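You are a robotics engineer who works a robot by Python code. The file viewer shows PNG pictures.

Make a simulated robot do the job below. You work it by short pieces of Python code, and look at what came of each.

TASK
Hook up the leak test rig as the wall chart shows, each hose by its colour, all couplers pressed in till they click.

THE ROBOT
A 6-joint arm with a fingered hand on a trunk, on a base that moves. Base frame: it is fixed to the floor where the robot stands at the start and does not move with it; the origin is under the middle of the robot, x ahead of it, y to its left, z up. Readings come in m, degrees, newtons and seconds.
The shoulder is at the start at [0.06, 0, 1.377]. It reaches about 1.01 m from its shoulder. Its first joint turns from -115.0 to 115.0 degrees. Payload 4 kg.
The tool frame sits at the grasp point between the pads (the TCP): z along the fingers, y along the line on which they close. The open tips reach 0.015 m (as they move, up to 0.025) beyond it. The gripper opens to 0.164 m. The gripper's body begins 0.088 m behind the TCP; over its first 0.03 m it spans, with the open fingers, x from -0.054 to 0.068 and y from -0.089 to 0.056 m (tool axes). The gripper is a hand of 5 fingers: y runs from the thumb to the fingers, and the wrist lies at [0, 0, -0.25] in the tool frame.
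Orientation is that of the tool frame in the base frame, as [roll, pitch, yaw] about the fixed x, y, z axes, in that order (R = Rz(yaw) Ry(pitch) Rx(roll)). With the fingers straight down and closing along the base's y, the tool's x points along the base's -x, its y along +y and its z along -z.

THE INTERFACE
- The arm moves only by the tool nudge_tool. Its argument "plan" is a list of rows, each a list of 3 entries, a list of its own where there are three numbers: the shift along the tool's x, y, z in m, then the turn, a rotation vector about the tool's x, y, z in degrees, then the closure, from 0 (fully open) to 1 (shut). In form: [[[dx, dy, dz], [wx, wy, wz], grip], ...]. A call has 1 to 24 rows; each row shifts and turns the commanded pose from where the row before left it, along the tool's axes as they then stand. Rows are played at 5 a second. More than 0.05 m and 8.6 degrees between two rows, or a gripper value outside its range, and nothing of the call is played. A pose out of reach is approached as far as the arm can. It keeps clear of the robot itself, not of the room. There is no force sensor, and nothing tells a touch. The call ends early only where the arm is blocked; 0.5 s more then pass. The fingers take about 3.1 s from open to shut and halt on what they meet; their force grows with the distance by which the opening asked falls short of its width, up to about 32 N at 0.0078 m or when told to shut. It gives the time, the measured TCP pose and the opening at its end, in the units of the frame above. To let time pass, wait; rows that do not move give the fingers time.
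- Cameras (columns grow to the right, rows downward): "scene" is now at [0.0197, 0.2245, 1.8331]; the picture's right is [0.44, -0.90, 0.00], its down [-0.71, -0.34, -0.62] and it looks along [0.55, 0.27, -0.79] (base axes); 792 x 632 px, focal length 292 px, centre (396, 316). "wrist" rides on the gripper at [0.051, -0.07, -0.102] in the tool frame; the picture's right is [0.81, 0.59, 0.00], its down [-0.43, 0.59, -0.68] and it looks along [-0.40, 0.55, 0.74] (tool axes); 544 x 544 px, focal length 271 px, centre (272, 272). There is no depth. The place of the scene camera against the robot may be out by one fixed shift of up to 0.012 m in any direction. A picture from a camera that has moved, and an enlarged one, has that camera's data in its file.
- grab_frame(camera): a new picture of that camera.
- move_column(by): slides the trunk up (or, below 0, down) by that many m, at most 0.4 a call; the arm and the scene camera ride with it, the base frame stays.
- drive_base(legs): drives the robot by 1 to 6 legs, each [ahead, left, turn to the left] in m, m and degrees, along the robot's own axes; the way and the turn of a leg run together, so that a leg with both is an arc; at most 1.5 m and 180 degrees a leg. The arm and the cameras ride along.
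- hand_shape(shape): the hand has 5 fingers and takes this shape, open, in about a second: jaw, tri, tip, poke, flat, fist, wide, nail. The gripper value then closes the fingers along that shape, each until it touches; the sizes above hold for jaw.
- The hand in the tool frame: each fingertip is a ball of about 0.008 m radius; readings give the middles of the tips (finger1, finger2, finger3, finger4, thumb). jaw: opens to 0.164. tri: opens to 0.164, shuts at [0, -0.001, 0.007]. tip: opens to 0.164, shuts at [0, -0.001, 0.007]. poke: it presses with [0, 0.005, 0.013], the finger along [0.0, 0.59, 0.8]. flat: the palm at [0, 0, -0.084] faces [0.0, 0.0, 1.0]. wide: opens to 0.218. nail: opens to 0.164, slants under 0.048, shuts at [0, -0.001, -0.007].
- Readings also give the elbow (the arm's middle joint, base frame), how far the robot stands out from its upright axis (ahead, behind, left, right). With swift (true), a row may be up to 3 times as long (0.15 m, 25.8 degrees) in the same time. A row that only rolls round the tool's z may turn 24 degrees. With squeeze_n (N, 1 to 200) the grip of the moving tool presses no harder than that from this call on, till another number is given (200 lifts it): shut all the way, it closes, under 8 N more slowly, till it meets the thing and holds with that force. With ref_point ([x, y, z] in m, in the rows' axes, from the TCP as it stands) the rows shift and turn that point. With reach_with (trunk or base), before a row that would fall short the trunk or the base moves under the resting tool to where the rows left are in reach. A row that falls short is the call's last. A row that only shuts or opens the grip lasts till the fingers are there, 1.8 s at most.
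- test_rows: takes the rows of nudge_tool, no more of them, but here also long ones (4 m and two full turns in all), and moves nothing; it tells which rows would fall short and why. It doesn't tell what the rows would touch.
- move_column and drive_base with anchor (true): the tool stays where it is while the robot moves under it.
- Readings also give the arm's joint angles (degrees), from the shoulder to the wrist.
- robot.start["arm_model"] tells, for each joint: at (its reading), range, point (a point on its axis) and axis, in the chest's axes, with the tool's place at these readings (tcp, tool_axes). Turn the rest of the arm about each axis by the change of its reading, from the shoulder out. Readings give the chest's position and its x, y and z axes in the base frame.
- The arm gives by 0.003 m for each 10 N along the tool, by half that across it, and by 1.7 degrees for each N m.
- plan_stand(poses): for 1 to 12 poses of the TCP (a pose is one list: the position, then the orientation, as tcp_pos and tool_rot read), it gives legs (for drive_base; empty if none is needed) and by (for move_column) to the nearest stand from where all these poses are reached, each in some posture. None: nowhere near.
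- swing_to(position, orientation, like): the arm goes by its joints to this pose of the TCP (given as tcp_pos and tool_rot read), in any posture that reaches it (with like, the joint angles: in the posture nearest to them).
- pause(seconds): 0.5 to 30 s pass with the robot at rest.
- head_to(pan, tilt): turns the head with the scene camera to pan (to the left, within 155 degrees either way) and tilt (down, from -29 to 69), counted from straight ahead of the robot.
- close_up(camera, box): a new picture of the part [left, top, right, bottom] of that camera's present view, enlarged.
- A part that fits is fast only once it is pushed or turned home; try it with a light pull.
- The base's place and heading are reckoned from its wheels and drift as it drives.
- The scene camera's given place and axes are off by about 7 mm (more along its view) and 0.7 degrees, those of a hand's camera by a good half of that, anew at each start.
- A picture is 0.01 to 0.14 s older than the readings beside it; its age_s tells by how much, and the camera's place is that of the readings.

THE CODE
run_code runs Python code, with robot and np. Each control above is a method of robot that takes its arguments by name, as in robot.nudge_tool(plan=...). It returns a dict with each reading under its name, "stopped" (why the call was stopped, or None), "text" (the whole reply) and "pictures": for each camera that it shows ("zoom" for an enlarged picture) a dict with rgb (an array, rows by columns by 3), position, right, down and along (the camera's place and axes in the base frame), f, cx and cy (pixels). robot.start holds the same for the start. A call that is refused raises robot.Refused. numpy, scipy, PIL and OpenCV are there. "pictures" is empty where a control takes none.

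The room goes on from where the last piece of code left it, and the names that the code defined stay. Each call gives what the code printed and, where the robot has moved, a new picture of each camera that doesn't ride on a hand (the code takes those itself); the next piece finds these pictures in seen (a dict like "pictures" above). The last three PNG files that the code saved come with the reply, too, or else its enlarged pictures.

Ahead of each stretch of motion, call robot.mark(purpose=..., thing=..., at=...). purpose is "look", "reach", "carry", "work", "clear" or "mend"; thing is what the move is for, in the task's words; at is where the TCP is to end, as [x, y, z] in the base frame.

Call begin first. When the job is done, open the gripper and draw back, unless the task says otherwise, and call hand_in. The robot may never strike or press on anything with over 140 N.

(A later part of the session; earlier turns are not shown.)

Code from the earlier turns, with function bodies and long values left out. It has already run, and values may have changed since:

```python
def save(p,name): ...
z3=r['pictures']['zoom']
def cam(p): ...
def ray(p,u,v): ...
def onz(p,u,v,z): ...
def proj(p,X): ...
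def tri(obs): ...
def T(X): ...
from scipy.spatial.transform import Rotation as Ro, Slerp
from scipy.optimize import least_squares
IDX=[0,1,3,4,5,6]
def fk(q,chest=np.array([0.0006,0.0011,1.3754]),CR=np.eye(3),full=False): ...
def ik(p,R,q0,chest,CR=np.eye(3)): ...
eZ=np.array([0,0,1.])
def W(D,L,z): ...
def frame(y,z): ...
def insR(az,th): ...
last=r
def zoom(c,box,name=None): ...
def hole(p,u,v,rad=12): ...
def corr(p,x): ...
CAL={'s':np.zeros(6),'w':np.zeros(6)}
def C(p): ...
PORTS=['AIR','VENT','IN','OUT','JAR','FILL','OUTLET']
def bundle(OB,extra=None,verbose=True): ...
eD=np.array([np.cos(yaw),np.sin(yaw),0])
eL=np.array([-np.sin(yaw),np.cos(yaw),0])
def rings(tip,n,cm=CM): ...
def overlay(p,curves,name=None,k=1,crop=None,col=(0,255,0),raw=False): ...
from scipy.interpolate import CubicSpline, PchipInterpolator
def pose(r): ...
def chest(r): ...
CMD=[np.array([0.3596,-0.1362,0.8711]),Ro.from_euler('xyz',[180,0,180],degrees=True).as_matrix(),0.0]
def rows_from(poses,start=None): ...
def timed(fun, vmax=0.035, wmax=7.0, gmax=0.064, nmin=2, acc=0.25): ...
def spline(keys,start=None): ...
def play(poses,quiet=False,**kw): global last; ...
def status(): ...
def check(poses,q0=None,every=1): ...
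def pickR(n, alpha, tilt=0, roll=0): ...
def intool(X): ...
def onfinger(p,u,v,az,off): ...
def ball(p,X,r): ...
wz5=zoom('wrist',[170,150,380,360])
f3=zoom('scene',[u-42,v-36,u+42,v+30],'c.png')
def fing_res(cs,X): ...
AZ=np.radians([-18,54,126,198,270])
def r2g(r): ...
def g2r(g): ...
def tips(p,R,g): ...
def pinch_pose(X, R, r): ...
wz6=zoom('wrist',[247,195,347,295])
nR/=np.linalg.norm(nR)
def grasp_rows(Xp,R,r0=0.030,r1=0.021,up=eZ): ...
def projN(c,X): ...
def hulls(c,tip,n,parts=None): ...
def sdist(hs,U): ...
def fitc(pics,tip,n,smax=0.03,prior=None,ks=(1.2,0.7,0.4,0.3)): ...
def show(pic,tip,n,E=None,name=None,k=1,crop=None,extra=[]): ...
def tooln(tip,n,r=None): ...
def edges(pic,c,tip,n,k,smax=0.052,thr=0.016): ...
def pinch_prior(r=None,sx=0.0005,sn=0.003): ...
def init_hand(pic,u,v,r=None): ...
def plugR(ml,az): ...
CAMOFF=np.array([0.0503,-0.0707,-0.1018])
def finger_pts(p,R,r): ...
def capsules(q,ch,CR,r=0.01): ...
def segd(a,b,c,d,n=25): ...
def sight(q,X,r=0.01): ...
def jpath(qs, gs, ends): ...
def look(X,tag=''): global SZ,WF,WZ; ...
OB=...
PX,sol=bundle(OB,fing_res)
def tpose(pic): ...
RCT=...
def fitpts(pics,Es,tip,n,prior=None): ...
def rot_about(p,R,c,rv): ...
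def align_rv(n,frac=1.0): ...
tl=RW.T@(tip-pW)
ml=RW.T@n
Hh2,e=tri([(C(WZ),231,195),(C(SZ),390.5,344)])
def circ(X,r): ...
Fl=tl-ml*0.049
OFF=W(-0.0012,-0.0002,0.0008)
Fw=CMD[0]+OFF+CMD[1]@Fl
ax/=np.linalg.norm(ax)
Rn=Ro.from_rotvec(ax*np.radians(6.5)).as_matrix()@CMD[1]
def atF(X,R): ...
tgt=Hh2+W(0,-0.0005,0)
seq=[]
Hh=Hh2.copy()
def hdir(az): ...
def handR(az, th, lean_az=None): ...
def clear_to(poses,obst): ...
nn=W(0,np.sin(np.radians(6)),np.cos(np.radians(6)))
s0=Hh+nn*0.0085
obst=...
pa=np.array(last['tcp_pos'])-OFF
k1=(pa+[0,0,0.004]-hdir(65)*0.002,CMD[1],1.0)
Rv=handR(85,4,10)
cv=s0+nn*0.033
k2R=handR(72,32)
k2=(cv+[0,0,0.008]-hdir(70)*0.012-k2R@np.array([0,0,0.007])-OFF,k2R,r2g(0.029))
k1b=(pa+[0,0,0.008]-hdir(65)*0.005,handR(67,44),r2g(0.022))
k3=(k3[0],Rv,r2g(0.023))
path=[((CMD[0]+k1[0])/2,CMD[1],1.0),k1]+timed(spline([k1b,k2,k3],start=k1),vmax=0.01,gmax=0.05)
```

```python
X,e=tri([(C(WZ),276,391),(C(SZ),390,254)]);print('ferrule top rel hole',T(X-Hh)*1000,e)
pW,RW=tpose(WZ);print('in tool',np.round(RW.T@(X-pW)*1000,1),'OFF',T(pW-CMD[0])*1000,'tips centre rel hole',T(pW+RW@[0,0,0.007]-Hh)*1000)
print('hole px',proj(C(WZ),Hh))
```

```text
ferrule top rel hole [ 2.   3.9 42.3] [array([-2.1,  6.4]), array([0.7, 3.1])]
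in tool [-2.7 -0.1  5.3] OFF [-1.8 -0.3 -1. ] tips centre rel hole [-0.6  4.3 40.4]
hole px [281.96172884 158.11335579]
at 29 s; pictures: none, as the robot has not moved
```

```python
SHOT={}
def skey(p): return (np.asarray(p['rgb']).shape[1],)+tuple(np.round(p['position'],5))
def C(p):
    q=corr(p,CAL['w' if np.asarray(p['rgb']).shape[1]==544 else 's']);k=skey(p)
    return corr(q,SHOT[k]) if k in SHOT else q
def light(p): return {k:v for k,v in p.items() if k!='rgb'}
def bundle2(OB,verbose=True):
    names=sorted({o[0] for o in OB});keys=sorted({skey(o[2]) for o in OB});X0=[PX[n] if n in PX else tri([(C(o[2]),o[3],o[4]) for o in OB if o[0]==n])[0] for n in names]
    LO=[(n,c,light(p),keys.index(skey(p)),u,v,s) for n,c,p,u,v,s in OB];nk=len(keys);kH=keys.index(skey(wz5));kS=keys.index(skey(f3))
    def f(x):
        cs={'s':x[:6],'w':x[6:12]};sh=x[12:12+6*nk].reshape(-1,6);X=dict(zip(names,x[12+6*nk:].reshape(-1,3)));r=[];cache={}
        for n,c,p,k,u,v,s in LO:
            if k not in cache: cache[k]=corr(corr(p,cs[c]),sh[k])
            cc=dict(cache[k]);cc.update(f=p['f'],cx=p['cx'],cy=p['cy']);r+=list((proj(cc,X[n])-[u,v])/s)
        r+=list(x[:3]/0.008)+list(x[3:6]/0.008)+list(x[6:9]/0.005)+list(x[9:12]/0.003)
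        for k,s_ in zip(keys,sh): r+=list(s_[:3]/(0.0012 if k[0]==544 else 0.0004))+list(s_[3:]/(0.0006 if k[0]==544 else 0.0003))
        zp=np.array([X[k][2] for k in PORTS]); r+=list((zp-zp.mean())/0.0001)
        zc=np.array([X[k][2] for k in names if 'tip' in k or 'br' in k]); r+=list((zc-zc.mean())/0.0005)
        r+=list(np.array(fing_res(cs,X))*0.5)
        return np.array(r)
    s=least_squares(f,np.r_[CAL['s'],CAL['w'],np.ravel([SHOT.get(k,np.zeros(6)) for k in keys]),np.ravel(X0)],x_scale=0.001,max_nfev=15)
    CAL['s']=s.x[:6];CAL['w']=s.x[6:12];SHOT.update(dict(zip(keys,s.x[12:12+6*nk].reshape(-1,6))));X=dict(zip(names,s.x[12+6*nk:].reshape(-1,3)))
    if verbose:
        print('cost',round(2*s.cost,1),'n',len(s.fun)-len(s.x))
        for c,i in (('s',0),('w',6)): print(c,np.round(np.degrees(s.x[i:i+3]),2),np.round(s.x[i+3:i+6]*1000,1))
        for k in keys: print(k[0],np.round(k[1:],3),np.round(np.degrees(SHOT[k][:3]),2),np.round(SHOT[k][3:]*1000,1))
        for n in names: print(n,T(X[n]),end='; ')
    return X
WZo=zoom('wrist',[160,90,250,180]);u,v=proj(C(WZo),PX['OUT']);g=np.asarray(WZo['rgb']).astype(float).mean(2);save(WZo,'a.png');print(u,v)
hO=hole(WZo,(204-160)*544/90,(132-90)*544/90,60);print(hO)
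OB+=[('OUT','w',WZo,*hO,1.5),('IN','w',WZ,277,142,3),('VENT','s',SZ,*hole(SZ,179,364,22),.7),('OUT','s',SZ,*hole(SZ,585,406,22),.7)]
PX=bundle2(OB)
X,e=tri([(C(WZ),276,391),(C(SZ),390,254)]);Hh=PX['IN'];print('\nferrule top rel hole',T(X-Hh)*1000,e)
```

```text
264.15714368939484 276.0661250995963
(np.float64(267.157137450044), np.float64(259.5655028868576))
cost 45.3 n 126
s [-0.7   0.34  0.72] [10.8 -3.  13.6]
w [-0.07  0.1  -0.04] [-0.3  0.1  3. ]
544 [ 0.309 -0.207  1.318] [-0.01  0.05 -0.02] [0.2 0.2 0.2]
544 [ 0.31  -0.206  0.974] [0.01 0.   0.  ] [ 0.1 -0.2  0.1]
544 [0.334 0.023 0.942] [-0.   -0.01 -0.  ] [-0.1  0.1  0. ]
544 [0.356 0.071 0.955] [-0.01 -0.03  0.03] [ 0.  -0.  -0.5]
544 [0.576 0.196 0.917] [ 0.02 -0.02 -0.01] [-0.5 -0.6  0.5]
544 [0.598 0.25  0.987] [-0.02 -0.    0.  ] [ 0.   0.5 -0.3]
792 [0.02  0.224 1.488] [0.   0.01 0.01] [ 0.1  0.  -0. ]
792 [0.02  0.224 1.833] [-0.01 -0.01 -0.01] [-0.   0.1 -0. ]
792 [0.02  0.225 1.488] [-0. -0.  0.] [-0.  0.  0.]
792 [0.022 0.226 1.488] [0.   0.01 0.  ] [ 0.1 -0.  -0. ]
792 [0.022 0.227 1.488] [ 0.    0.01 -0.  ] [ 0.1 -0.  -0. ]
AIR [0.7092 0.2774 0.8424]; BtipR [ 0.9832 -0.3468  0.7892]; FILL [ 0.7085 -0.1122  0.8424]; IN [0.7087 0.1276 0.8425]; JAR [ 0.7086 -0.0223  0.8424]; OUT [0.7089 0.0776 0.8423]; OUTLET [ 0.7082 -0.2721  0.8424]; RbrL [0.4127 0.4445 0.7893]; RbrR [ 0.412  -0.0424  0.7897]; RtipL [0.4126 0.4966 0.7892]; RtipR [ 0.4125 -0.0942  0.789 ]; VENT [0.709  0.1775 0.8424]; YtipR [ 0.9372 -0.153   0.7894]; 
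ferrule top rel hole [ 1.5  4.2 43.4] [array([-0.2,  0.7]), array([0.1, 0.3])]
at 29 s; pictures: a.png
```

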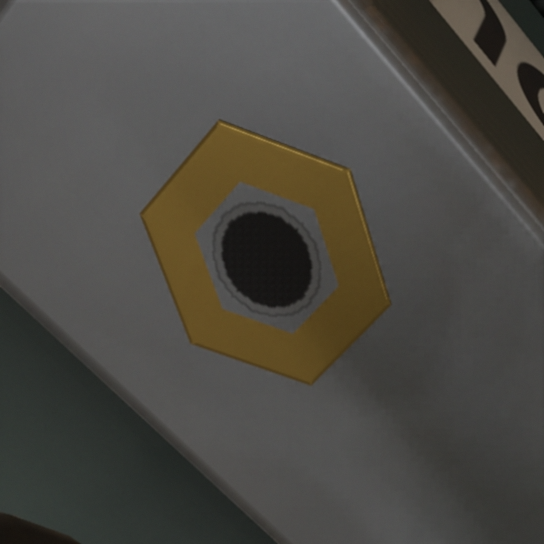

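```python
def tpose(pic):
    c=C(pic);c0=corr(dict(position=np.zeros(3),right=RCT[:,0],down=RCT[:,1],along=RCT[:,2]),CAL['w']);Rt_=np.c_[c0['right'],c0['down'],c0['along']]
    R=np.c_[c['right'],c['down'],c['along']]@Rt_.T;return c['position']-R@(CAMOFF+c0['position']),R
pW,RW=tpose(WZ);OFF=0.6*(pW-CMD[0])+0.4*(pose(last)[0]-CMD[0]);print(T(OFF)*1000,T(CMD[0]+OFF+CMD[1]@[0,0,0.007]-Hh)*1000)
Rv=CMD[1].copy()
def atC(h,d=np.zeros(3)): return Hh+d+[0,0,h]-Rv@np.array([0,0,0.007])-OFF
robot.mark(purpose='work',thing='press red hose coupler into IN',at=[float(x) for x in atC(0.0325)])
seq=[(atC(0.041,W(0.0008,0.004,0)),Rv,r2g(0.018)),(atC(0.041,W(0.0008,0.003,0)),Rv,r2g(0.013)),(atC(0.041,W(0.0008,0.003,0)),Rv,1.0),(atC(0.041,W(0.0004,0.0015,0)),Rv,1.0),(atC(0.0405),Rv,1.0)]+[(atC(h),Rv,1.0) for h in (0.039,0.0365,0.034,0.0315,0.029,0.0275,0.0275)]
play(seq,squeeze_n=20);look(Hh+[0,0,0.02])
```

```text
[-1.5 -0.2 -0.8] [ 0.3  5.5 40.8]
t 31.8 tcp [0.7083 0.126  0.8826] err mm [-1.4 -1.7  4.9] deg [-0.15  0.36  0.2 ] gap 0.0 q [-29.3, 42.0, 0.0, 72.7, 0.0, 61.4, -72.4] chest [0.0003, 0.0012, 1.0308]
 tips r [ 6.4  8.9 11.2 11.   8.7] z [9.1 8.3 7.8 8.3 6.4] az [ -11.   63.  124. -167.  -91.]
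at 32 s; pictures: scene, a.png, b.png, c.png
```

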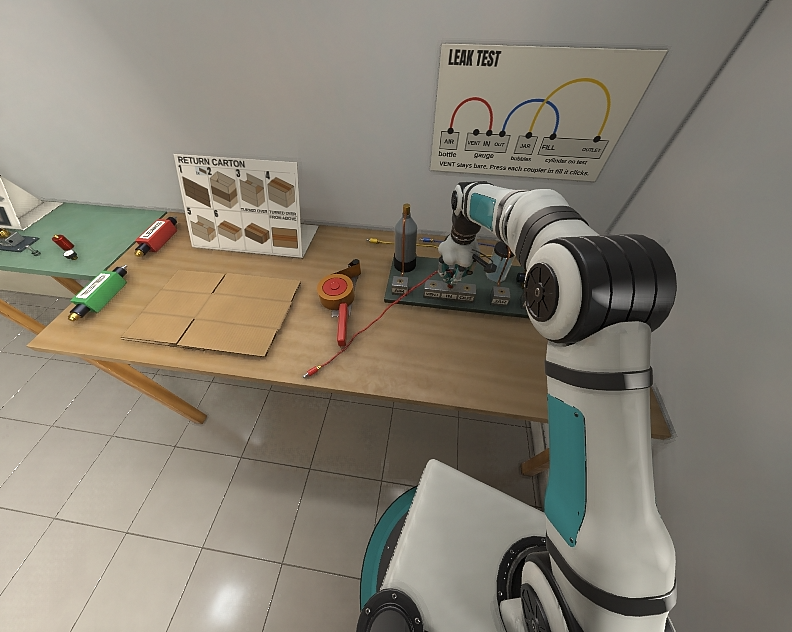

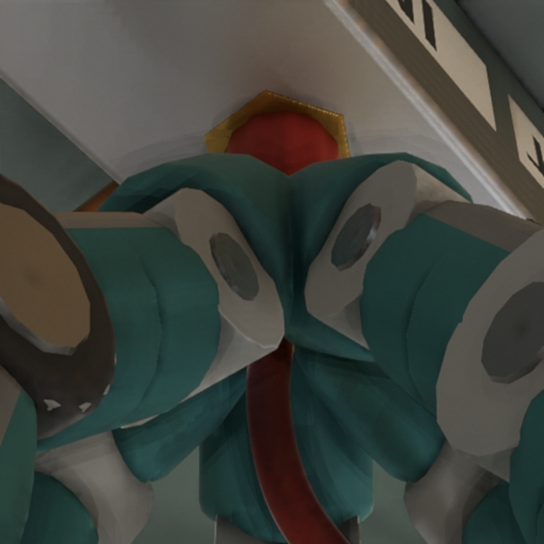

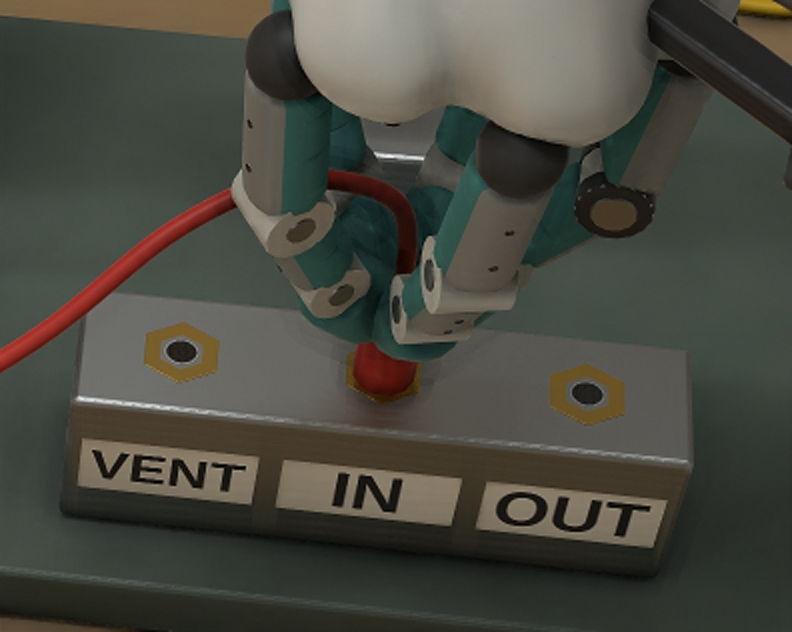

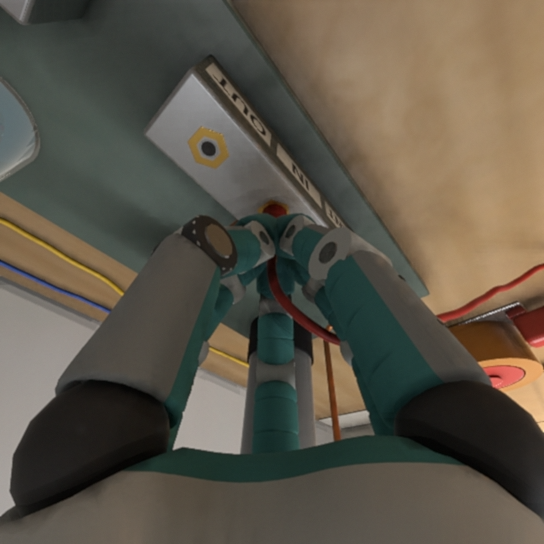

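```python
def relock(pic,obs_):
    # shift this shot's camera so that the seen holes fit
    k=skey(pic);SHOT.pop(k,None);base=[(C(p),X,u,v) for p,X,u,v in obs_];w=k[0]==544
    f=lambda x:np.r_[np.concatenate([(proj(corr(c,x),X)-[u,v])/1.0 for c,X,u,v in base]),x[:3]/(0.0012 if w else 0.0004),x[3:]/(0.0007 if w else 0.0003)]
    SHOT[k]=least_squares(f,np.zeros(6),x_scale=0.001).x;return np.round(SHOT[k][3:]*1000,1)
print(relock(SZ,[(SZ,PX['VENT'],*hole(SZ,181,351,22)),(SZ,PX['OUT'],*hole(SZ,586,393,22))]))
WZo=zoom('wrist',[165,105,255,195]);print(relock(WZo,[(WZo,PX['OUT'],*hole(WZo,(208-165)*544/90,(148-105)*544/90,60))]))
def hexa(X,r=0.0105): return [X+r*(np.cos(t)*eD+np.sin(t)*eL) for t in np.linspace(0,2*np.pi,7)]
show(WZ,Hh-[0,0,0.016],-eZ,None,'a.png',4,(180,70,390,220),extra=[hexa(Hh)]);show(SZ,Hh-[0,0,0.016],-eZ,None,'b.png',6,(325,320,445,420),extra=[hexa(Hh)])
```

```text
[ 0.1 -0.  -0. ]
[-0.9  1.5  0.4]
at 32 s; pictures: a.png, b.png
```

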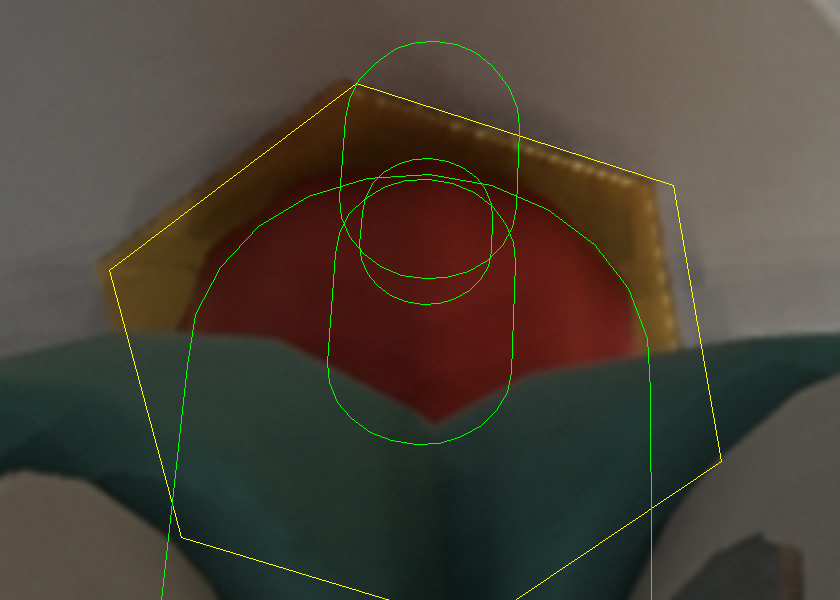

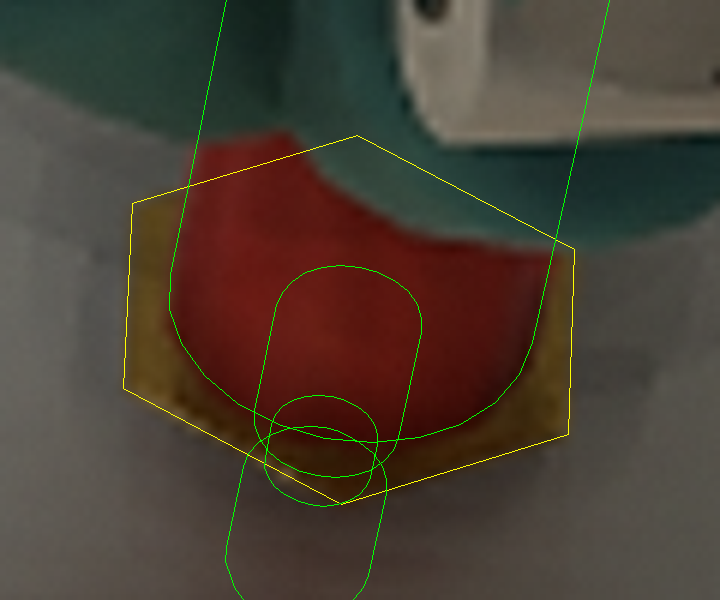

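```python
robot.mark(purpose='work',thing='light pull on red coupler in IN',at=[float(x) for x in atC(0.036)])
play([(atC(h),Rv,1.0) for h in (0.030,0.033,0.035,0.036,0.036)]);look(Hh+[0,0,0.02])
print(relock(SZ,[(SZ,PX['VENT'],*hole(SZ,*proj(C(SZ),PX['VENT']),22)),(SZ,PX['OUT'],*hole(SZ,*proj(C(SZ),PX['OUT']),22))]))
show(SZ,Hh-[0,0,0.016],-eZ,None,'b.png',5,(305,290,465,420),extra=[hexa(Hh)])
```

```text
t 33.7 tcp [0.7079 0.1282 0.8838] err mm [-1.9  0.5 -2.4] deg [0.15 0.16 0.2 ] gap 0.0 q [-29.4, 41.5, 0.0, 73.3, -0.2, 61.3, -72.2] chest [0.0036, 0.0024, 1.0313]
 tips r [ 6.4  8.9 11.2 11.   8.7] z [9.1 8.3 7.8 8.3 6.4] az [ -11.   63.  124. -167.  -91.]
[ 0.1 -0.  -0. ]
at 34 s; pictures: scene, a.png, c.png, b.png
```

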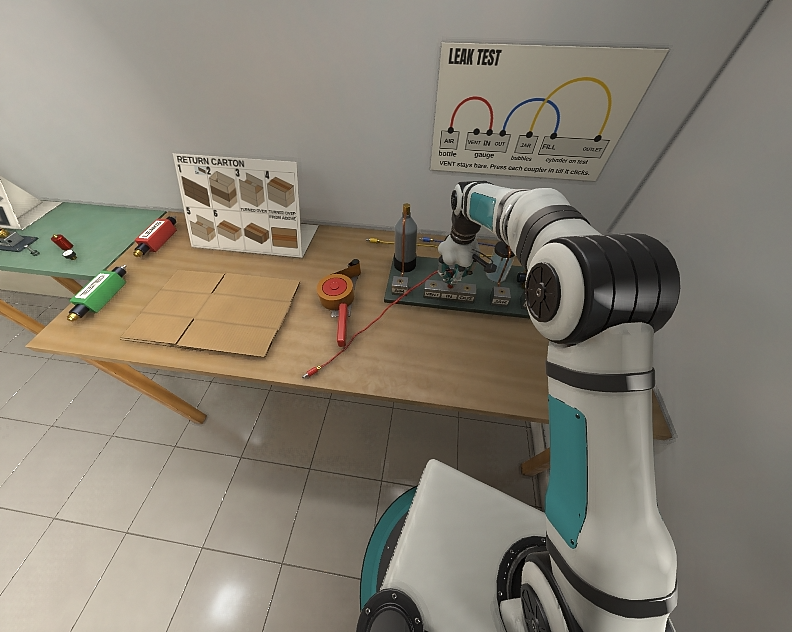

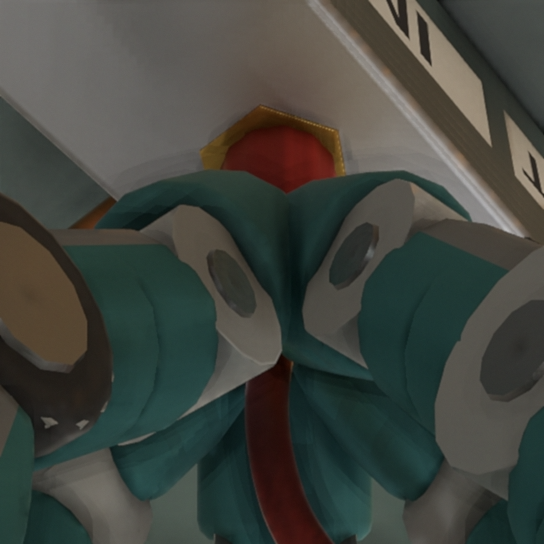

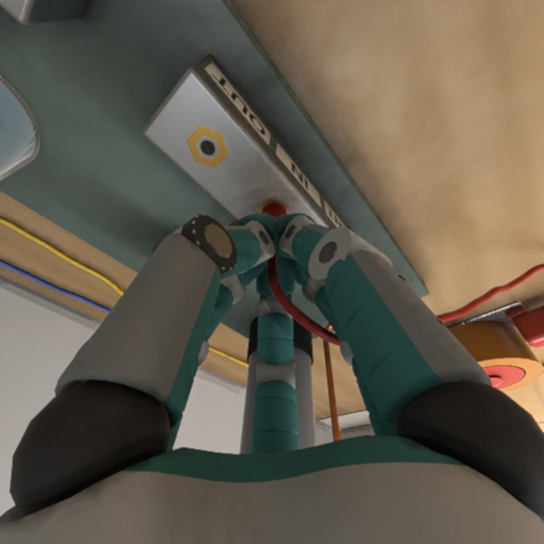

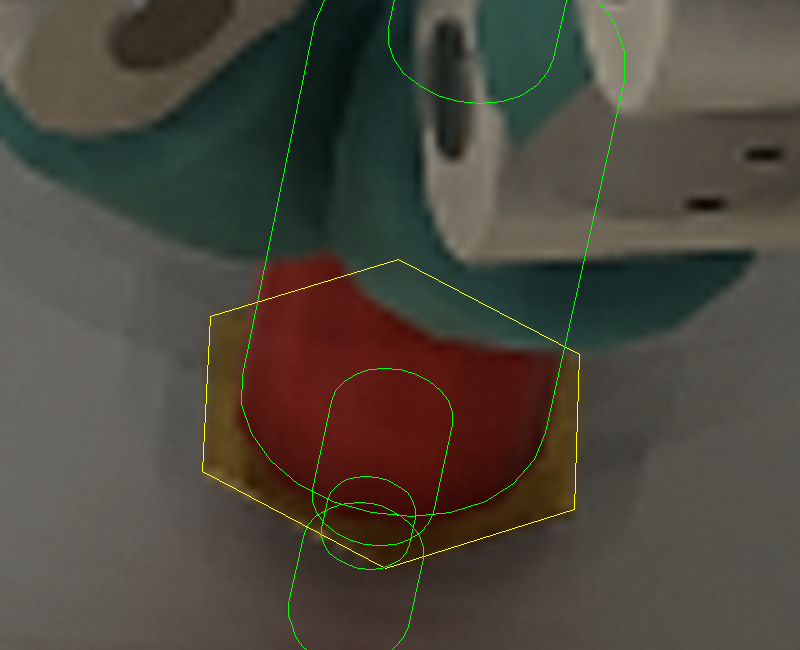

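```python
Z1=zoom('scene',[285,345,351,397.6],'a.png'); Z2=zoom('scene',[290,240,490,400],'b.png')
```

```text
at 34 s; pictures: a.png, b.png
```

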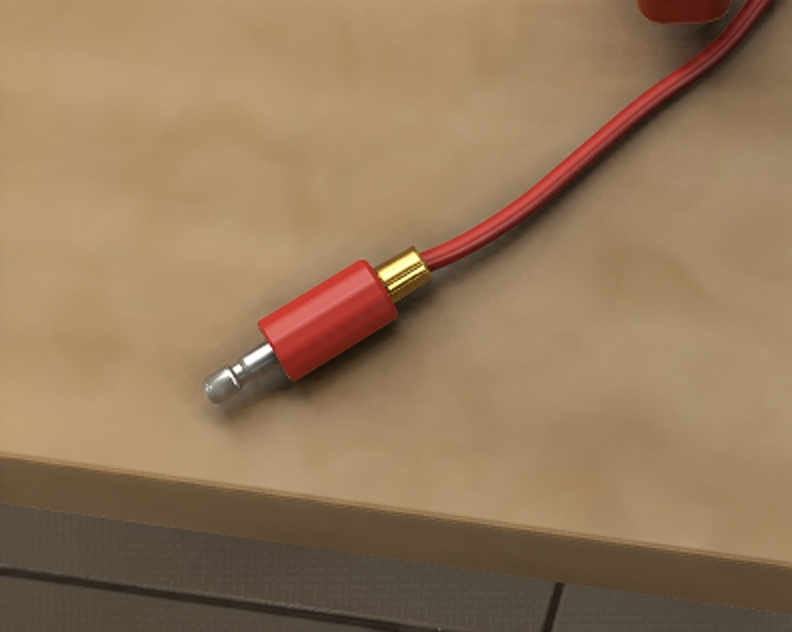

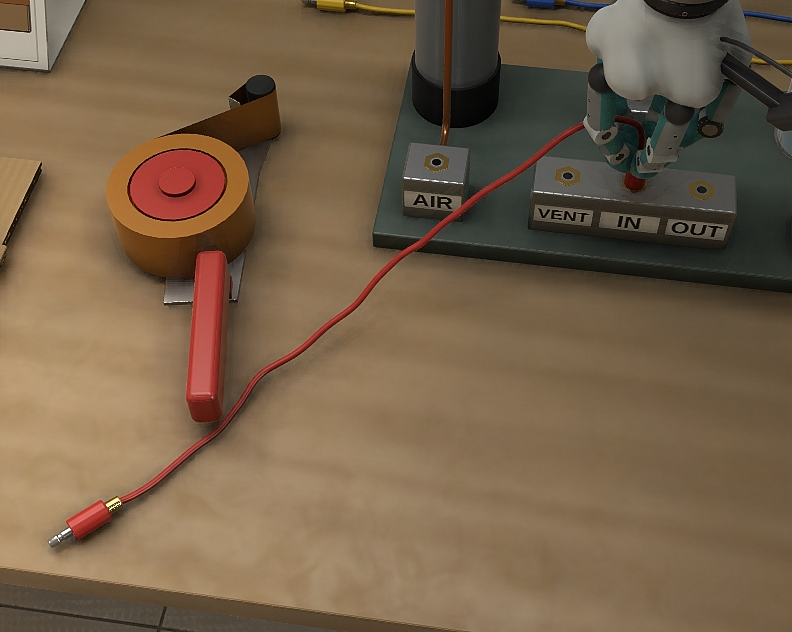

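```python
zt=0.7818;zc=zt+0.0075
def flat_fit(pics,tip,n,smax=0.052,ks=(1.0,0.6,0.35)):
    pr=lambda t,m:np.array([(t[2]-zc)/0.0001,m[2]/0.002])
    return fitc(pics,tip,n,smax=smax,prior=pr,ks=ks)
def flat_init(p,a,b):
    A=onz(C(p),*a,zc);B=onz(C(p),*b,zc);n=(A-B)/np.linalg.norm(A-B);print('len',round(np.linalg.norm(A-B),4));return A,n
tipc,nc=flat_init(Z1,(211,393),(420,263));tipc,nc,Es=flat_fit([Z1],tipc,nc);print(T(tipc),T(nc),np.degrees(np.arctan2(nc@eL,nc@eD)))
show(Z1,tipc,nc,Es[0],'a.png',3,(180,220,460,420))
for nm,o in {'handle top near':[(z3,162,187),(Z2,204,398)],'handle top far':[(z3,166,62),(Z2,212,253)],'handle low near':[(z3,161,200),(Z2,204,421)]}.items():
    X,e=tri([(C(p),u,v) for p,u,v in o]);print(nm,T(X),e)
for u,v in [(189,398),(221,399)]: print(T(onz(C(Z2),u,v,0.82)))
for u,v in [(420,263),(470,240),(530,200),(600,143),(700,65),(765,0)]: print('hose',T(onz(C(Z1),u,v,zt+0.003)))
```

```text
len 0.0502
[0.3863 0.4863 0.7893] [-0.7086  0.7055 -0.0127] 135.1259294450538
handle top near [0.4865 0.4039 0.8278] [array([ 0.3, -0.1]), array([-0.5,  0.1])]
handle top far [0.6139 0.4309 0.8223] [array([-0.7,  0.2]), array([ 1. , -0.2])]
handle low near [0.4849 0.4077 0.8001] [array([ 0.3, -0.1]), array([-0.4,  0.1])]
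[0.4899 0.4161 0.82  ]
[0.4921 0.3945 0.82  ]
hose [0.4252 0.4522 0.7848]
hose [0.4322 0.4429 0.7848]
hose [0.4436 0.4326 0.7848]
hose [0.4598 0.421  0.7848]
hose [0.4827 0.4038 0.7848]
hose [0.5017 0.3932 0.7848]
at 34 s; pictures: a.png
```

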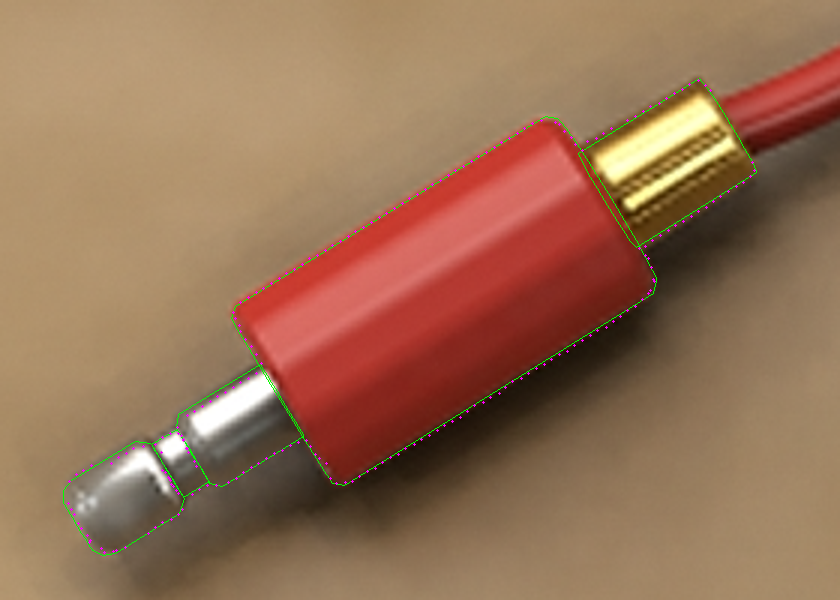

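```python
def hand_spheres(p,R,r):
    S=[]
    for F in finger_pts(p,R,r):
        for (a,b),(r0,r1) in zip(zip(F[:-1],F[1:]),[(0.0085,0.0098),(0.0098,0.0115),(0.0115,0.012)]):
            for t in np.linspace(0,1,5): S.append(np.r_[a+(b-a)*t,r0+(r1-r0)*t])
    for a in AZ: S.append(np.r_[p+R@[0.036*np.cos(a),0.036*np.sin(a),-0.108],0.022])
    for z,rr in [(-0.12,0.04),(-0.16,0.042),(-0.2,0.045),(-0.25,0.052)]: S.append(np.r_[p+R@[0,0,z],rr])
    for t in np.linspace(0,1,4): S.append(np.r_[p+R@(np.array([0.02,-0.028,-0.125])*(1-t)+np.array([0.054,-0.075,-0.108])*t),0.009+0.009*t])
    return np.array(S)
def boxd(S,c,ax,half):
    d=np.abs((S[:,:3]-c)@ax)-half;return (np.linalg.norm(np.maximum(d,0),axis=1)+np.minimum(d.max(1),0)-S[:,3]).min()
ha=hdir(12);HB=(W(0.549,0.4175,0.812),np.c_[ha,np.cross(eZ,ha),eZ],np.array([0.069,0.0115,0.016]))
def grip_pose(F,R,r):  # middle of tips 2,3 kept at height F[2]; reaches F when shut on the ferrule
    pf=F-R@np.array([0,0.009,0.007]);y=max(0.009,0.809*r);return pf+eZ*(y-0.009)*max(0,-(R[:,1]@eZ))
Fc=tipc-nc*0.0485;Fc[2]=zt+0.0105
for tilt in (30,35,42):
    for dy in (0,-10,-20):
        R=pickR(hdir(135+dy),-90,tilt);Ss=[hand_spheres(grip_pose(Fc,R,r),R,r) for r in (0.028,0.02,0.011)]
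        print(tilt,dy,'handle',[round(boxd(S,*HB)*1000) for S in Ss],'table',[round(((S[:,2]-S[:,3]).min()-zt)*1000,1) for S in Ss])
```

```text
30 0 handle [6, 6, 5] table [np.float64(2.0), np.float64(2.0), np.float64(2.1)]
30 -10 handle [-4, -2, -2] table [np.float64(2.0), np.float64(2.0), np.float64(2.1)]
30 -20 handle [-7, -5, -1] table [np.float64(2.0), np.float64(2.0), np.float64(2.1)]
35 0 handle [2, 0, 0] table [np.float64(2.0), np.float64(2.0), np.float64(2.1)]
35 -10 handle [-7, -6, -9] table [np.float64(2.0), np.float64(2.0), np.float64(2.1)]
35 -20 handle [-8, -5, -4] table [np.float64(2.0), np.float64(2.0), np.float64(2.1)]
42 0 handle [-5, -5, -7] table [np.float64(2.0), np.float64(1.5), np.float64(0.3)]
42 -10 handle [-9, -13, -13] table [np.float64(2.0), np.float64(1.5), np.float64(0.3)]
42 -20 handle [-8, -7, -5] table [np.float64(2.0), np.float64(1.5), np.float64(0.3)]
at 34 s; pictures: none, as the robot has not moved
```

```python
for tilt in (35,38,42):
    for dy in (4,8,12):
        R=pickR(hdir(135+dy),-90,tilt);Ss=[hand_spheres(grip_pose(Fc,R,r),R,r) for r in (0.028,0.02,0.011)]
        q,e=ik(grip_pose(Fc,R,0.011),R,[-50,30,0,100,50,60,40],*chest(last))
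        print(tilt,dy,'handle',[round(boxd(S,*HB)*1000) for S in Ss],np.round(q[IDX]),round(e,1))
```

```text
35 4 handle [5, 4, 4] [-56.  45.  88.  40.  61.  56.] 0.0
35 8 handle [9, 8, 8] [-56.  46.  86.  38.  64.  54.] 0.0
35 12 handle [14, 13, 12] [-56.  47.  83.  37.  66.  52.] 0.0
38 4 handle [2, 2, 1] [-55.  46.  87.  43.  63.  53.] 0.0
38 8 handle [7, 6, 4] [-55.  47.  85.  41.  66.  52.] 0.0
38 12 handle [11, 10, 8] [-55.  48.  82.  39.  68.  50.] 0.0
42 4 handle [-1, -1, -5] [-53.  47.  87.  46.  66.  51.] 0.0
42 8 handle [4, 2, -1] [-54.  49.  84.  44.  68.  49.] 0.0
42 12 handle [8, 6, 4] [-54.  50.  81.  42.  71.  48.] 0.0
at 34 s; pictures: none, as the robot has not moved
```

```python
Rg=pickR(hdir(145),-90,38)
pg=grip_pose(Fc,Rg,0.029)+[0,0,0.018]
g0=r2g(0.029)
p0=CMD[0].copy()
pre=[(p0-[0,0,0.002],CMD[1],r2g(0.014)),(p0-[0,0,0.002],CMD[1],r2g(0.020)),(p0+[0,0,0.001],CMD[1],r2g(0.025))]
sl=Slerp([0,1],Ro.from_matrix([CMD[1],Rg]))
keys=[(p0+[0,0,0.05],sl(0.0).as_matrix(),g0),(W(0.64,0.215,0.955),sl(0.33).as_matrix(),g0),(W(0.47,0.41,0.90),sl(0.85).as_matrix(),g0),(pg,Rg,g0)]
path=pre+timed(spline(keys,start=pre[-1]),vmax=0.035,wmax=7.8)
check(path,every=3);print([round(boxd(hand_spheres(p,R,g2r(g)),*HB)*1000) for p,R,g in path]);print(len(path))
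```

```text
0 [0.7097 0.1277 0.8842] [-29.  42.  73.  -0.  61. -72.] 0.0 0.93
3 [0.7097 0.1277 0.8943] [-29.  41.  73.  -0.  62. -72.] 0.0 0.79
6 [0.7033 0.1359 0.9442] [-31.  41.  65.  -1.  73. -62.] 0.0 0.74
9 [0.6594 0.1912 0.9542] [-36.  41.  65.   1.  81. -36.] 8.6 0.74
10 [0.6423 0.2122 0.955 ] [-37.  40.  67.   2.  81. -28.] 15.7 0.74
11 [0.6268 0.2311 0.9543] [-39.  39.  69.   4.  81. -20.] 21.9 0.74
12 [0.6088 0.253  0.9517] [-40.  38.  70.   6.  81. -11.] 26.2 0.74
13 [0.5887 0.2773 0.9474] [-42.  38.  72.   9.  81.  -3.] 28.4 0.74
14 [0.5674 0.3028 0.9416] [-44.  38.  73.  12.  81.   5.] 28.5 0.74
15 [0.546  0.328  0.9348] [-46.  39.  74.  16.  81.  13.] 26.6 0.74
16 [0.5244 0.3528 0.9268] [-48.  39.  74.  19.  81.  21.] 22.8 0.74
17 [0.5034 0.3761 0.9178] [-49.  41.  75.  23.  81.  29.] 17.1 0.74
18 [0.4841 0.3964 0.9082] [-51.  42.  75.  26.  81.  36.] 9.9 0.74
19 [0.4659 0.4137 0.8971] [-52.  43.  75.  29.  81.  43.] 1.0 0.74
21 [0.4305 0.4446 0.8519] [-54.  44.  81.  36.  73.  51.] 0.0 0.74
23 [0.4184 0.4537 0.8303] [-55.  45.  84.  39.  69.  53.] 0.0 0.74
[261, 258, 258, 260, 268, 276, 270, 257, 239, 220, 202, 186, 167, 146, 123, 101, 82, 67, 54, 41, 26, 20, 19, 17]
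24
at 34 s; pictures: none, as the robot has not moved
```

```python
def jspline(keys,start=None,q0=None,ch=None):
    ch=ch or chest(last);st=tuple(start or CMD);q,e=ik(st[0],st[1],last['joint angles'] if q0 is None else q0,*ch);qs=[q];gs=[st[2]];Ks=[st]
    for k in keys:
        q,e=ik(k[0],k[1],k[3] if len(k)>3 else q,*ch)
        if e>0.5: print('key out of reach',T(k[0]),np.round(q),e)
        qs.append(q);gs.append(k[2]);Ks.append(k)
    t=[0]
    for a,b in zip(Ks[:-1],Ks[1:]): t.append(t[-1]+max(np.linalg.norm(b[0]-a[0])/0.035,np.degrees(Ro.from_matrix(a[1].T@b[1]).magnitude())/7,0.3)**0.8)
    t=np.array(t)/t[-1];sp=PchipInterpolator(t,np.array(qs));gg=PchipInterpolator(t,gs)
    f=lambda s:(*fk(sp(s),*ch),float(gg(s)));f.q=sp;return f
keys=[(p0+[0,0,0.045],handR(88,9,10),g0),(pg+[0,0,0.075]+W(0.02,-0.02,0),pickR(hdir(135),-90,38,-8),g0),(pg,Rg,g0)]
path=pre+timed(jspline(keys,start=pre[-1]),vmax=0.035,wmax=7.8)
check(path,every=2);print([round(boxd(hand_spheres(p,R,g2r(g)),*HB)*1000) for p,R,g in path]);print(len(path))
print(robot.test_rows(plan=rows_from(path[:24]))['text'])
```

```text
0 [0.7097 0.1277 0.8842] [-29.  42.  73.  -0.  61. -72.] 0.0 0.93
2 [0.7097 0.1277 0.8872] [-29.  41.  73.  -0.  61. -72.] 0.0 0.79
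4 [0.7124 0.1277 0.9157] [-29.  38.  75.  -0.  60. -74.] 0.0 0.76
6 [0.679  0.1471 0.9152] [-31.  34.  81.   3.  59. -66.] 0.0 0.74
8 [0.6521 0.1792 0.9049] [-33.  33.  84.   8.  59. -53.] 0.0 0.74
10 [0.6281 0.2114 0.8984] [-34.  33.  86.  13.  59. -39.] 0.0 0.74
12 [0.6048 0.2433 0.8944] [-36.  33.  87.  18.  59. -25.] 0.0 0.74
14 [0.5815 0.275  0.8925] [-38.  32.  89.  23.  60. -11.] 0.0 0.74
16 [0.5577 0.3064 0.8924] [-40.  32.  90.  27.  60.   2.] 0.0 0.74
18 [0.5328 0.338  0.8939] [-42.  32.  92.  32.  60.  16.] 0.0 0.74
20 [0.5056 0.3702 0.8969] [-45.  32.  93.  37.  61.  30.] 0.0 0.74
22 [0.4721 0.4056 0.9016] [-48.  32.  94.  42.  61.  44.] 0.0 0.74
24 [0.4283 0.4436 0.8879] [-53.  35.  92.  44.  64.  52.] 0.0 0.74
26 [0.4197 0.453  0.8366] [-55.  44.  85.  40.  68.  53.] 0.0 0.74
27 [0.4184 0.4537 0.8303] [-55.  45.  84.  39.  69.  53.] 0.0 0.74
[261, 258, 258, 260, 268, 265, 245, 226, 209, 192, 177, 162, 149, 135, 119, 104, 90, 80, 71, 61, 54, 47, 44, 54, 44, 26, 19, 17]
28
every row is in reach
fingertips at the last pose, as now bent (base frame): [[0.302, 0.547, 0.899], [0.308, 0.543, 0.894], [0.303, 0.533, 0.891], [0.292, 0.533, 0.898], [0.294, 0.543, 0.903]]
at 34 s; pictures: scene
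```

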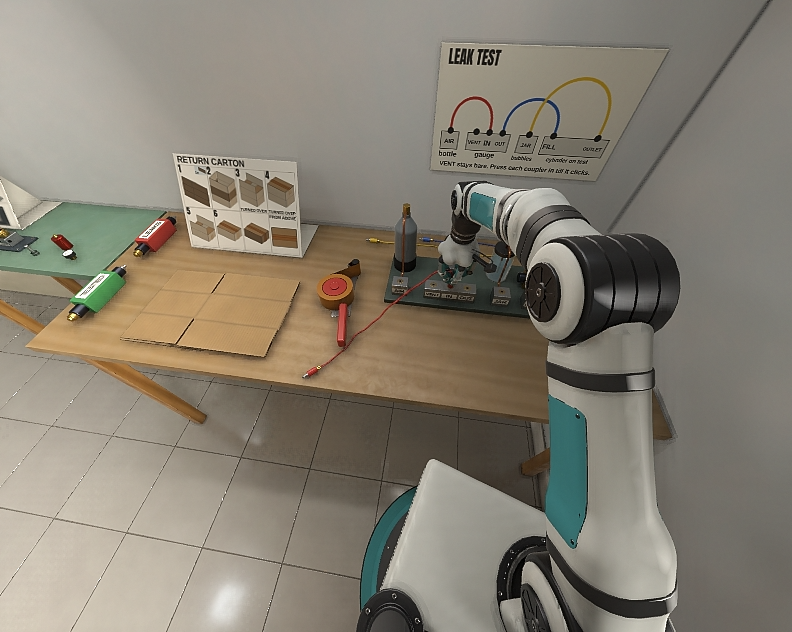

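```python
f0=jspline(keys,start=pre[-1]);pm,Rm,_=f0(0.5)
keys=[(p0+[0,0,0.055],handR(92,12,10),g0),(np.r_[pm[:2],0.93],Rm,g0),(pg+[0,0,0.06]+W(0.015,-0.015,0),pickR(hdir(137),-90,38,-6),g0),(pg,Rg,g0)]
path=timed(jspline(keys,start=pre[-1]),vmax=0.038,wmax=8.3)
print(len(path),[round(p[2],3) for p,R,g in path],min(boxd(hand_spheres(p,R,g2r(g)),*HB) for p,R,g in path))
rw=rows_from(path,pre[-1]);print(max(np.linalg.norm(r[0]) for r in rw),max(np.linalg.norm(r[1]) for r in rw))
if max(np.linalg.norm(r[1]) for r in rw)<8.6 and len(path)<=26:
    robot.mark(purpose='clear',thing='red coupler in IN',at=[float(x) for x in keys[0][0]])
    k=max(0,len(path)-24);play(pre+path[:k],quiet=True)
    robot.mark(purpose='reach',thing='red hose, free coupler',at=[float(x) for x in grip_pose(Fc,Rg,0.011)])
    play(path[k:]);look(tipc-nc*0.028)
```

```text
24 [np.float64(0.895), np.float64(0.918), np.float64(0.938), np.float64(0.934), np.float64(0.932), np.float64(0.93), np.float64(0.93), np.float64(0.929), np.float64(0.93), np.float64(0.93), np.float64(0.93), np.float64(0.93), np.float64(0.93), np.float64(0.929), np.float64(0.927), np.float64(0.925), np.float64(0.922), np.float64(0.919), np.float64(0.915), np.float64(0.907), np.float64(0.89), np.float64(0.859), np.float64(0.837), np.float64(0.83)] 0.016946910255208236
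0.03704140614640324 8.150663083899357
t 41.3 tcp [0.4149 0.4501 0.831 ] err mm [-3.5 -3.6  0.7] deg [-0.   -0.18 -0.07] gap 0.0427 q [-54.9, 44.7, 0.0, 84.4, 39.0, 69.0, 52.6] chest [0.0012, 0.0022, 1.0318]
 tips r [28.1 28.6 29.6 28.1 28.5] z [5.9 6.3 6.3 6.3 6.9] az [ -18.   53.  125. -162.  -91.]
at 41 s; pictures: scene, a.png, b.png, c.png
```

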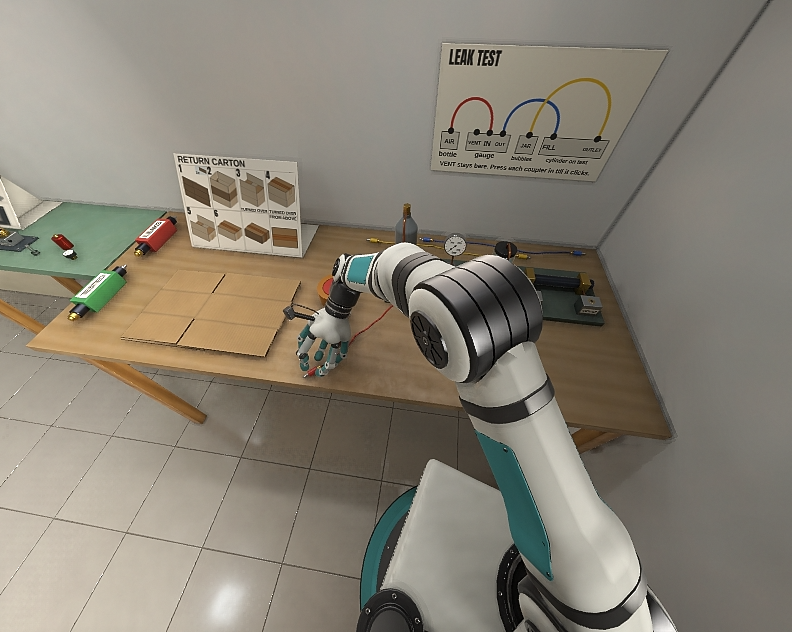

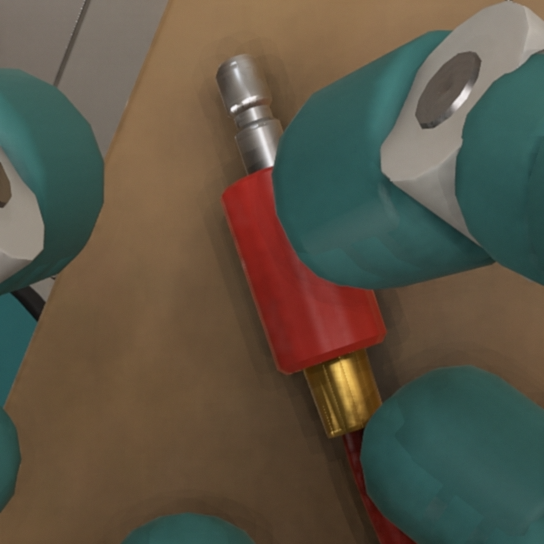

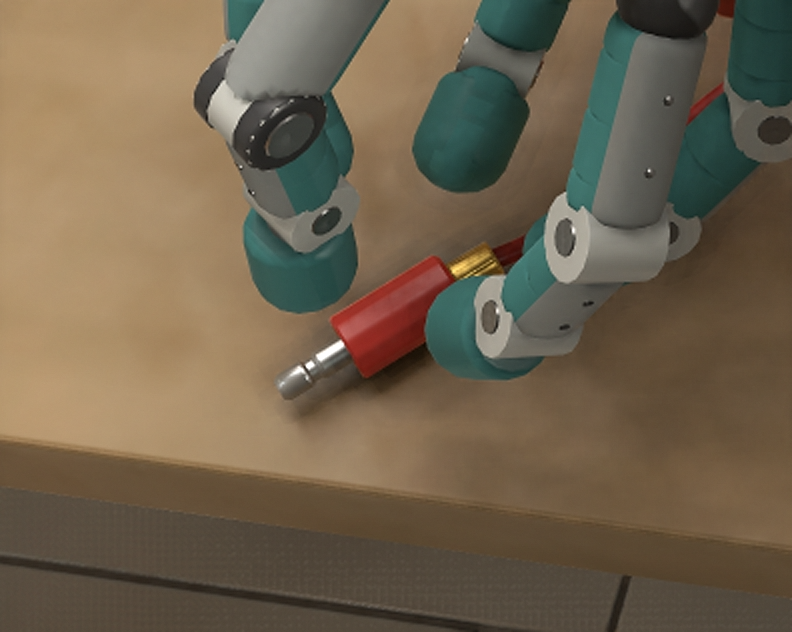

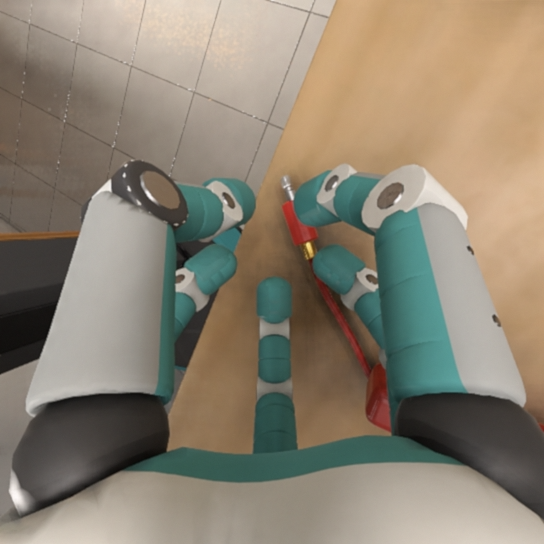

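```python
def sync(pic):
    global OFF
    pW,RW=tpose(pic);pr,Rr=pose(last);p=0.55*pW+0.45*pr;R=Ro.from_matrix([RW,Rr,CMD[1]]).mean().as_matrix()
    print('sync shift mm',T(p-CMD[0])*1000,'cam-vs-reading',T(pW-pr)*1000);CMD[0],CMD[1]=p,R;OFF=np.zeros(3)
sync(WZ)
t1,n1,Es=flat_fit([SZ],*flat_init(SZ,(281,388),(497,256)));print('scene',T(t1),T(n1))
t2,n2,Ew=flat_fit([WZ],*flat_init(WZ,(234,64),(353,429)));print('wrist',T(t2),T(n2))
for t_,n_ in((t1,n1),(t2,n2)): print(T(t_-n_*0.0485))
show(WZ,t2,n2,Ew[0],'a.png',2,(150,30,450,470));show(SZ,t1,n1,Es[0],'b.png',3,(250,220,540,420))
```

```text
sync shift mm [-2.6 -2.6  0.6] cam-vs-reading [ 1.6  1.7 -0.2]
len 0.0517
scene [0.3857 0.4856 0.7893] [-0.7187  0.6953 -0.0011]
len 0.0512
wrist [0.389  0.4892 0.7892] [-7.173e-01  6.968e-01  3.000e-04]
[0.4206 0.4519 0.7894]
[0.4238 0.4554 0.7892]
at 41 s; pictures: a.png, b.png
```

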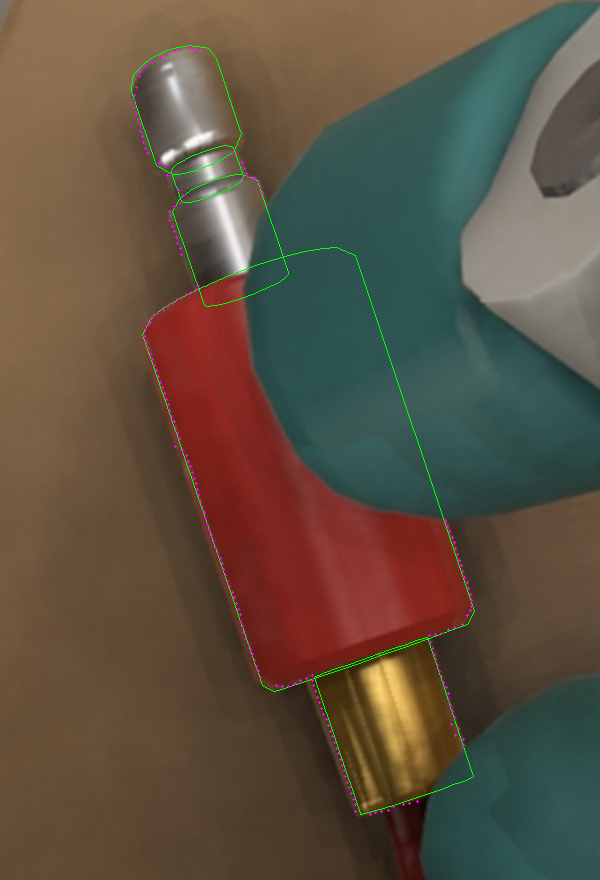

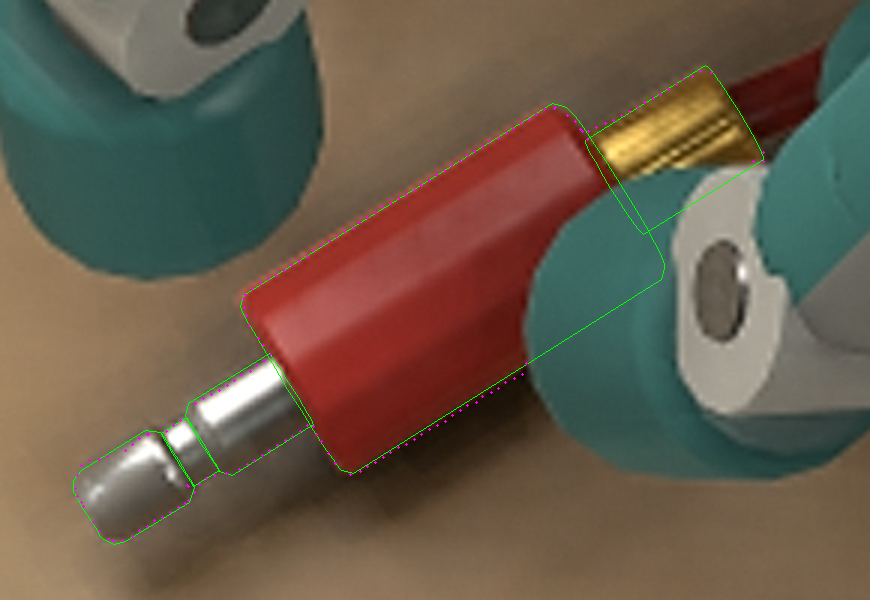

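```python
t3,n3,Ew=fitc([WZ],t2,n2,smax=0.052,prior=lambda t,m:np.array([m[2]/0.002]),ks=(0.5,0.35));print('free depth',T(t3),T(n3))
WZb=zoom('wrist',[245,165,355,275]);print(np.array(WZb['position'])-np.array(WZ['position']))
t4,n4,Ew=fitc([WZb],t2,n2,smax=0.052,prior=lambda t,m:np.array([m[2]/0.002]),ks=(0.5,0.35));print('free depth',T(t4),T(n4))
t5,n5,Ew=fitc([wz6],PX['RtipR'],nR,smax=0.052,prior=lambda t,m:np.array([m[2]/0.002]),ks=(0.8,0.5,0.35));print('first coupler, free depth',T(t5),T(n5))
def sync(pic):
    pW,RW=tpose(pic);print('sync shift mm',T(pW-CMD[0])*1000,'cam-vs-reading',T(pW-pose(last)[0])*1000,np.round(np.degrees(Ro.from_matrix(RW@CMD[1].T).as_rotvec()),2));CMD[0],CMD[1]=pW,RW
sync(WZ)
def grasp_seq(F,R,r0=0.029):
    seq=timed(spline([(grip_pose(F,R,r0)+[0,0,0.0003],R,r2g(r0))]),vmax=0.011)
    for r in (0.026,0.023,0.020,0.017,0.014,0.011): seq.append((grip_pose(F,R,r),R,r2g(r)))
    seq.append((grip_pose(F,R,0.011),R,1.0));return seq
Fc=t2-n2*0.0485;Fc[2]=zc+0.003
path=grasp_seq(Fc,Rg);print([round(((lambda S:(S[:,2]-S[:,3]).min())(hand_spheres(p,R,max(0.011,g2r(g))))-zt)*1000,1) for p,R,g in path])
```

```text
free depth [0.389  0.4892 0.789 ] [-0.7173  0.6967  0.    ]
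[0. 0. 0.]
free depth [0.3889 0.4892 0.7889] [-7.186e-01  6.954e-01 -1.000e-04]
first coupler, free depth [ 0.4121 -0.0945  0.7889] [-0.0044 -1.     -0.003 ]
sync shift mm [ 0.7  0.8 -0.1] cam-vs-reading [ 1.6  1.7 -0.2] [-0.09 -0.01  0.05]
[np.float64(19.0), np.float64(14.6), np.float64(8.1), np.float64(3.7), np.float64(2.3), np.float64(2.0), np.float64(2.0), np.float64(2.0), np.float64(2.0), np.float64(2.0), np.float64(1.7), np.float64(1.7)]
at 41 s; pictures: 114_zoom.png
```

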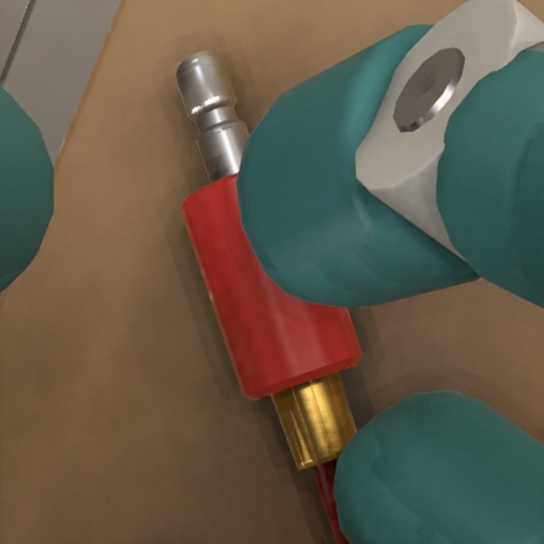

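```python
Fc[2]=0.789+0.0026
play(grasp_seq(Fc,Rg),squeeze_n=16);look(t2-n2*0.02);print(last['fingertips'])
```

```text
t 44.6 tcp [0.4225 0.459  0.8033] err mm [1.  2.  0.6] deg [ 0.   -0.04 -0.05] gap 0.0 q [-55.1, 48.7, 0.0, 81.8, 39.5, 67.8, 51.8] chest [0.0013, 0.0021, 1.0318]
 tips r [ 8.5 12.7 13.1  6.1  6.9] z [ 9.8  6.5  5.5 10.2  7.6] az [  -1.   59.  124. -172.  -88.]
[[0.0085, -0.0002, 0.0098], [0.0066, 0.0109, 0.0065], [-0.0073, 0.0109, 0.0055], [-0.006, -0.0008, 0.0102], [0.0003, -0.0069, 0.0076]]
at 45 s; pictures: scene, a.png, b.png, c.png
```

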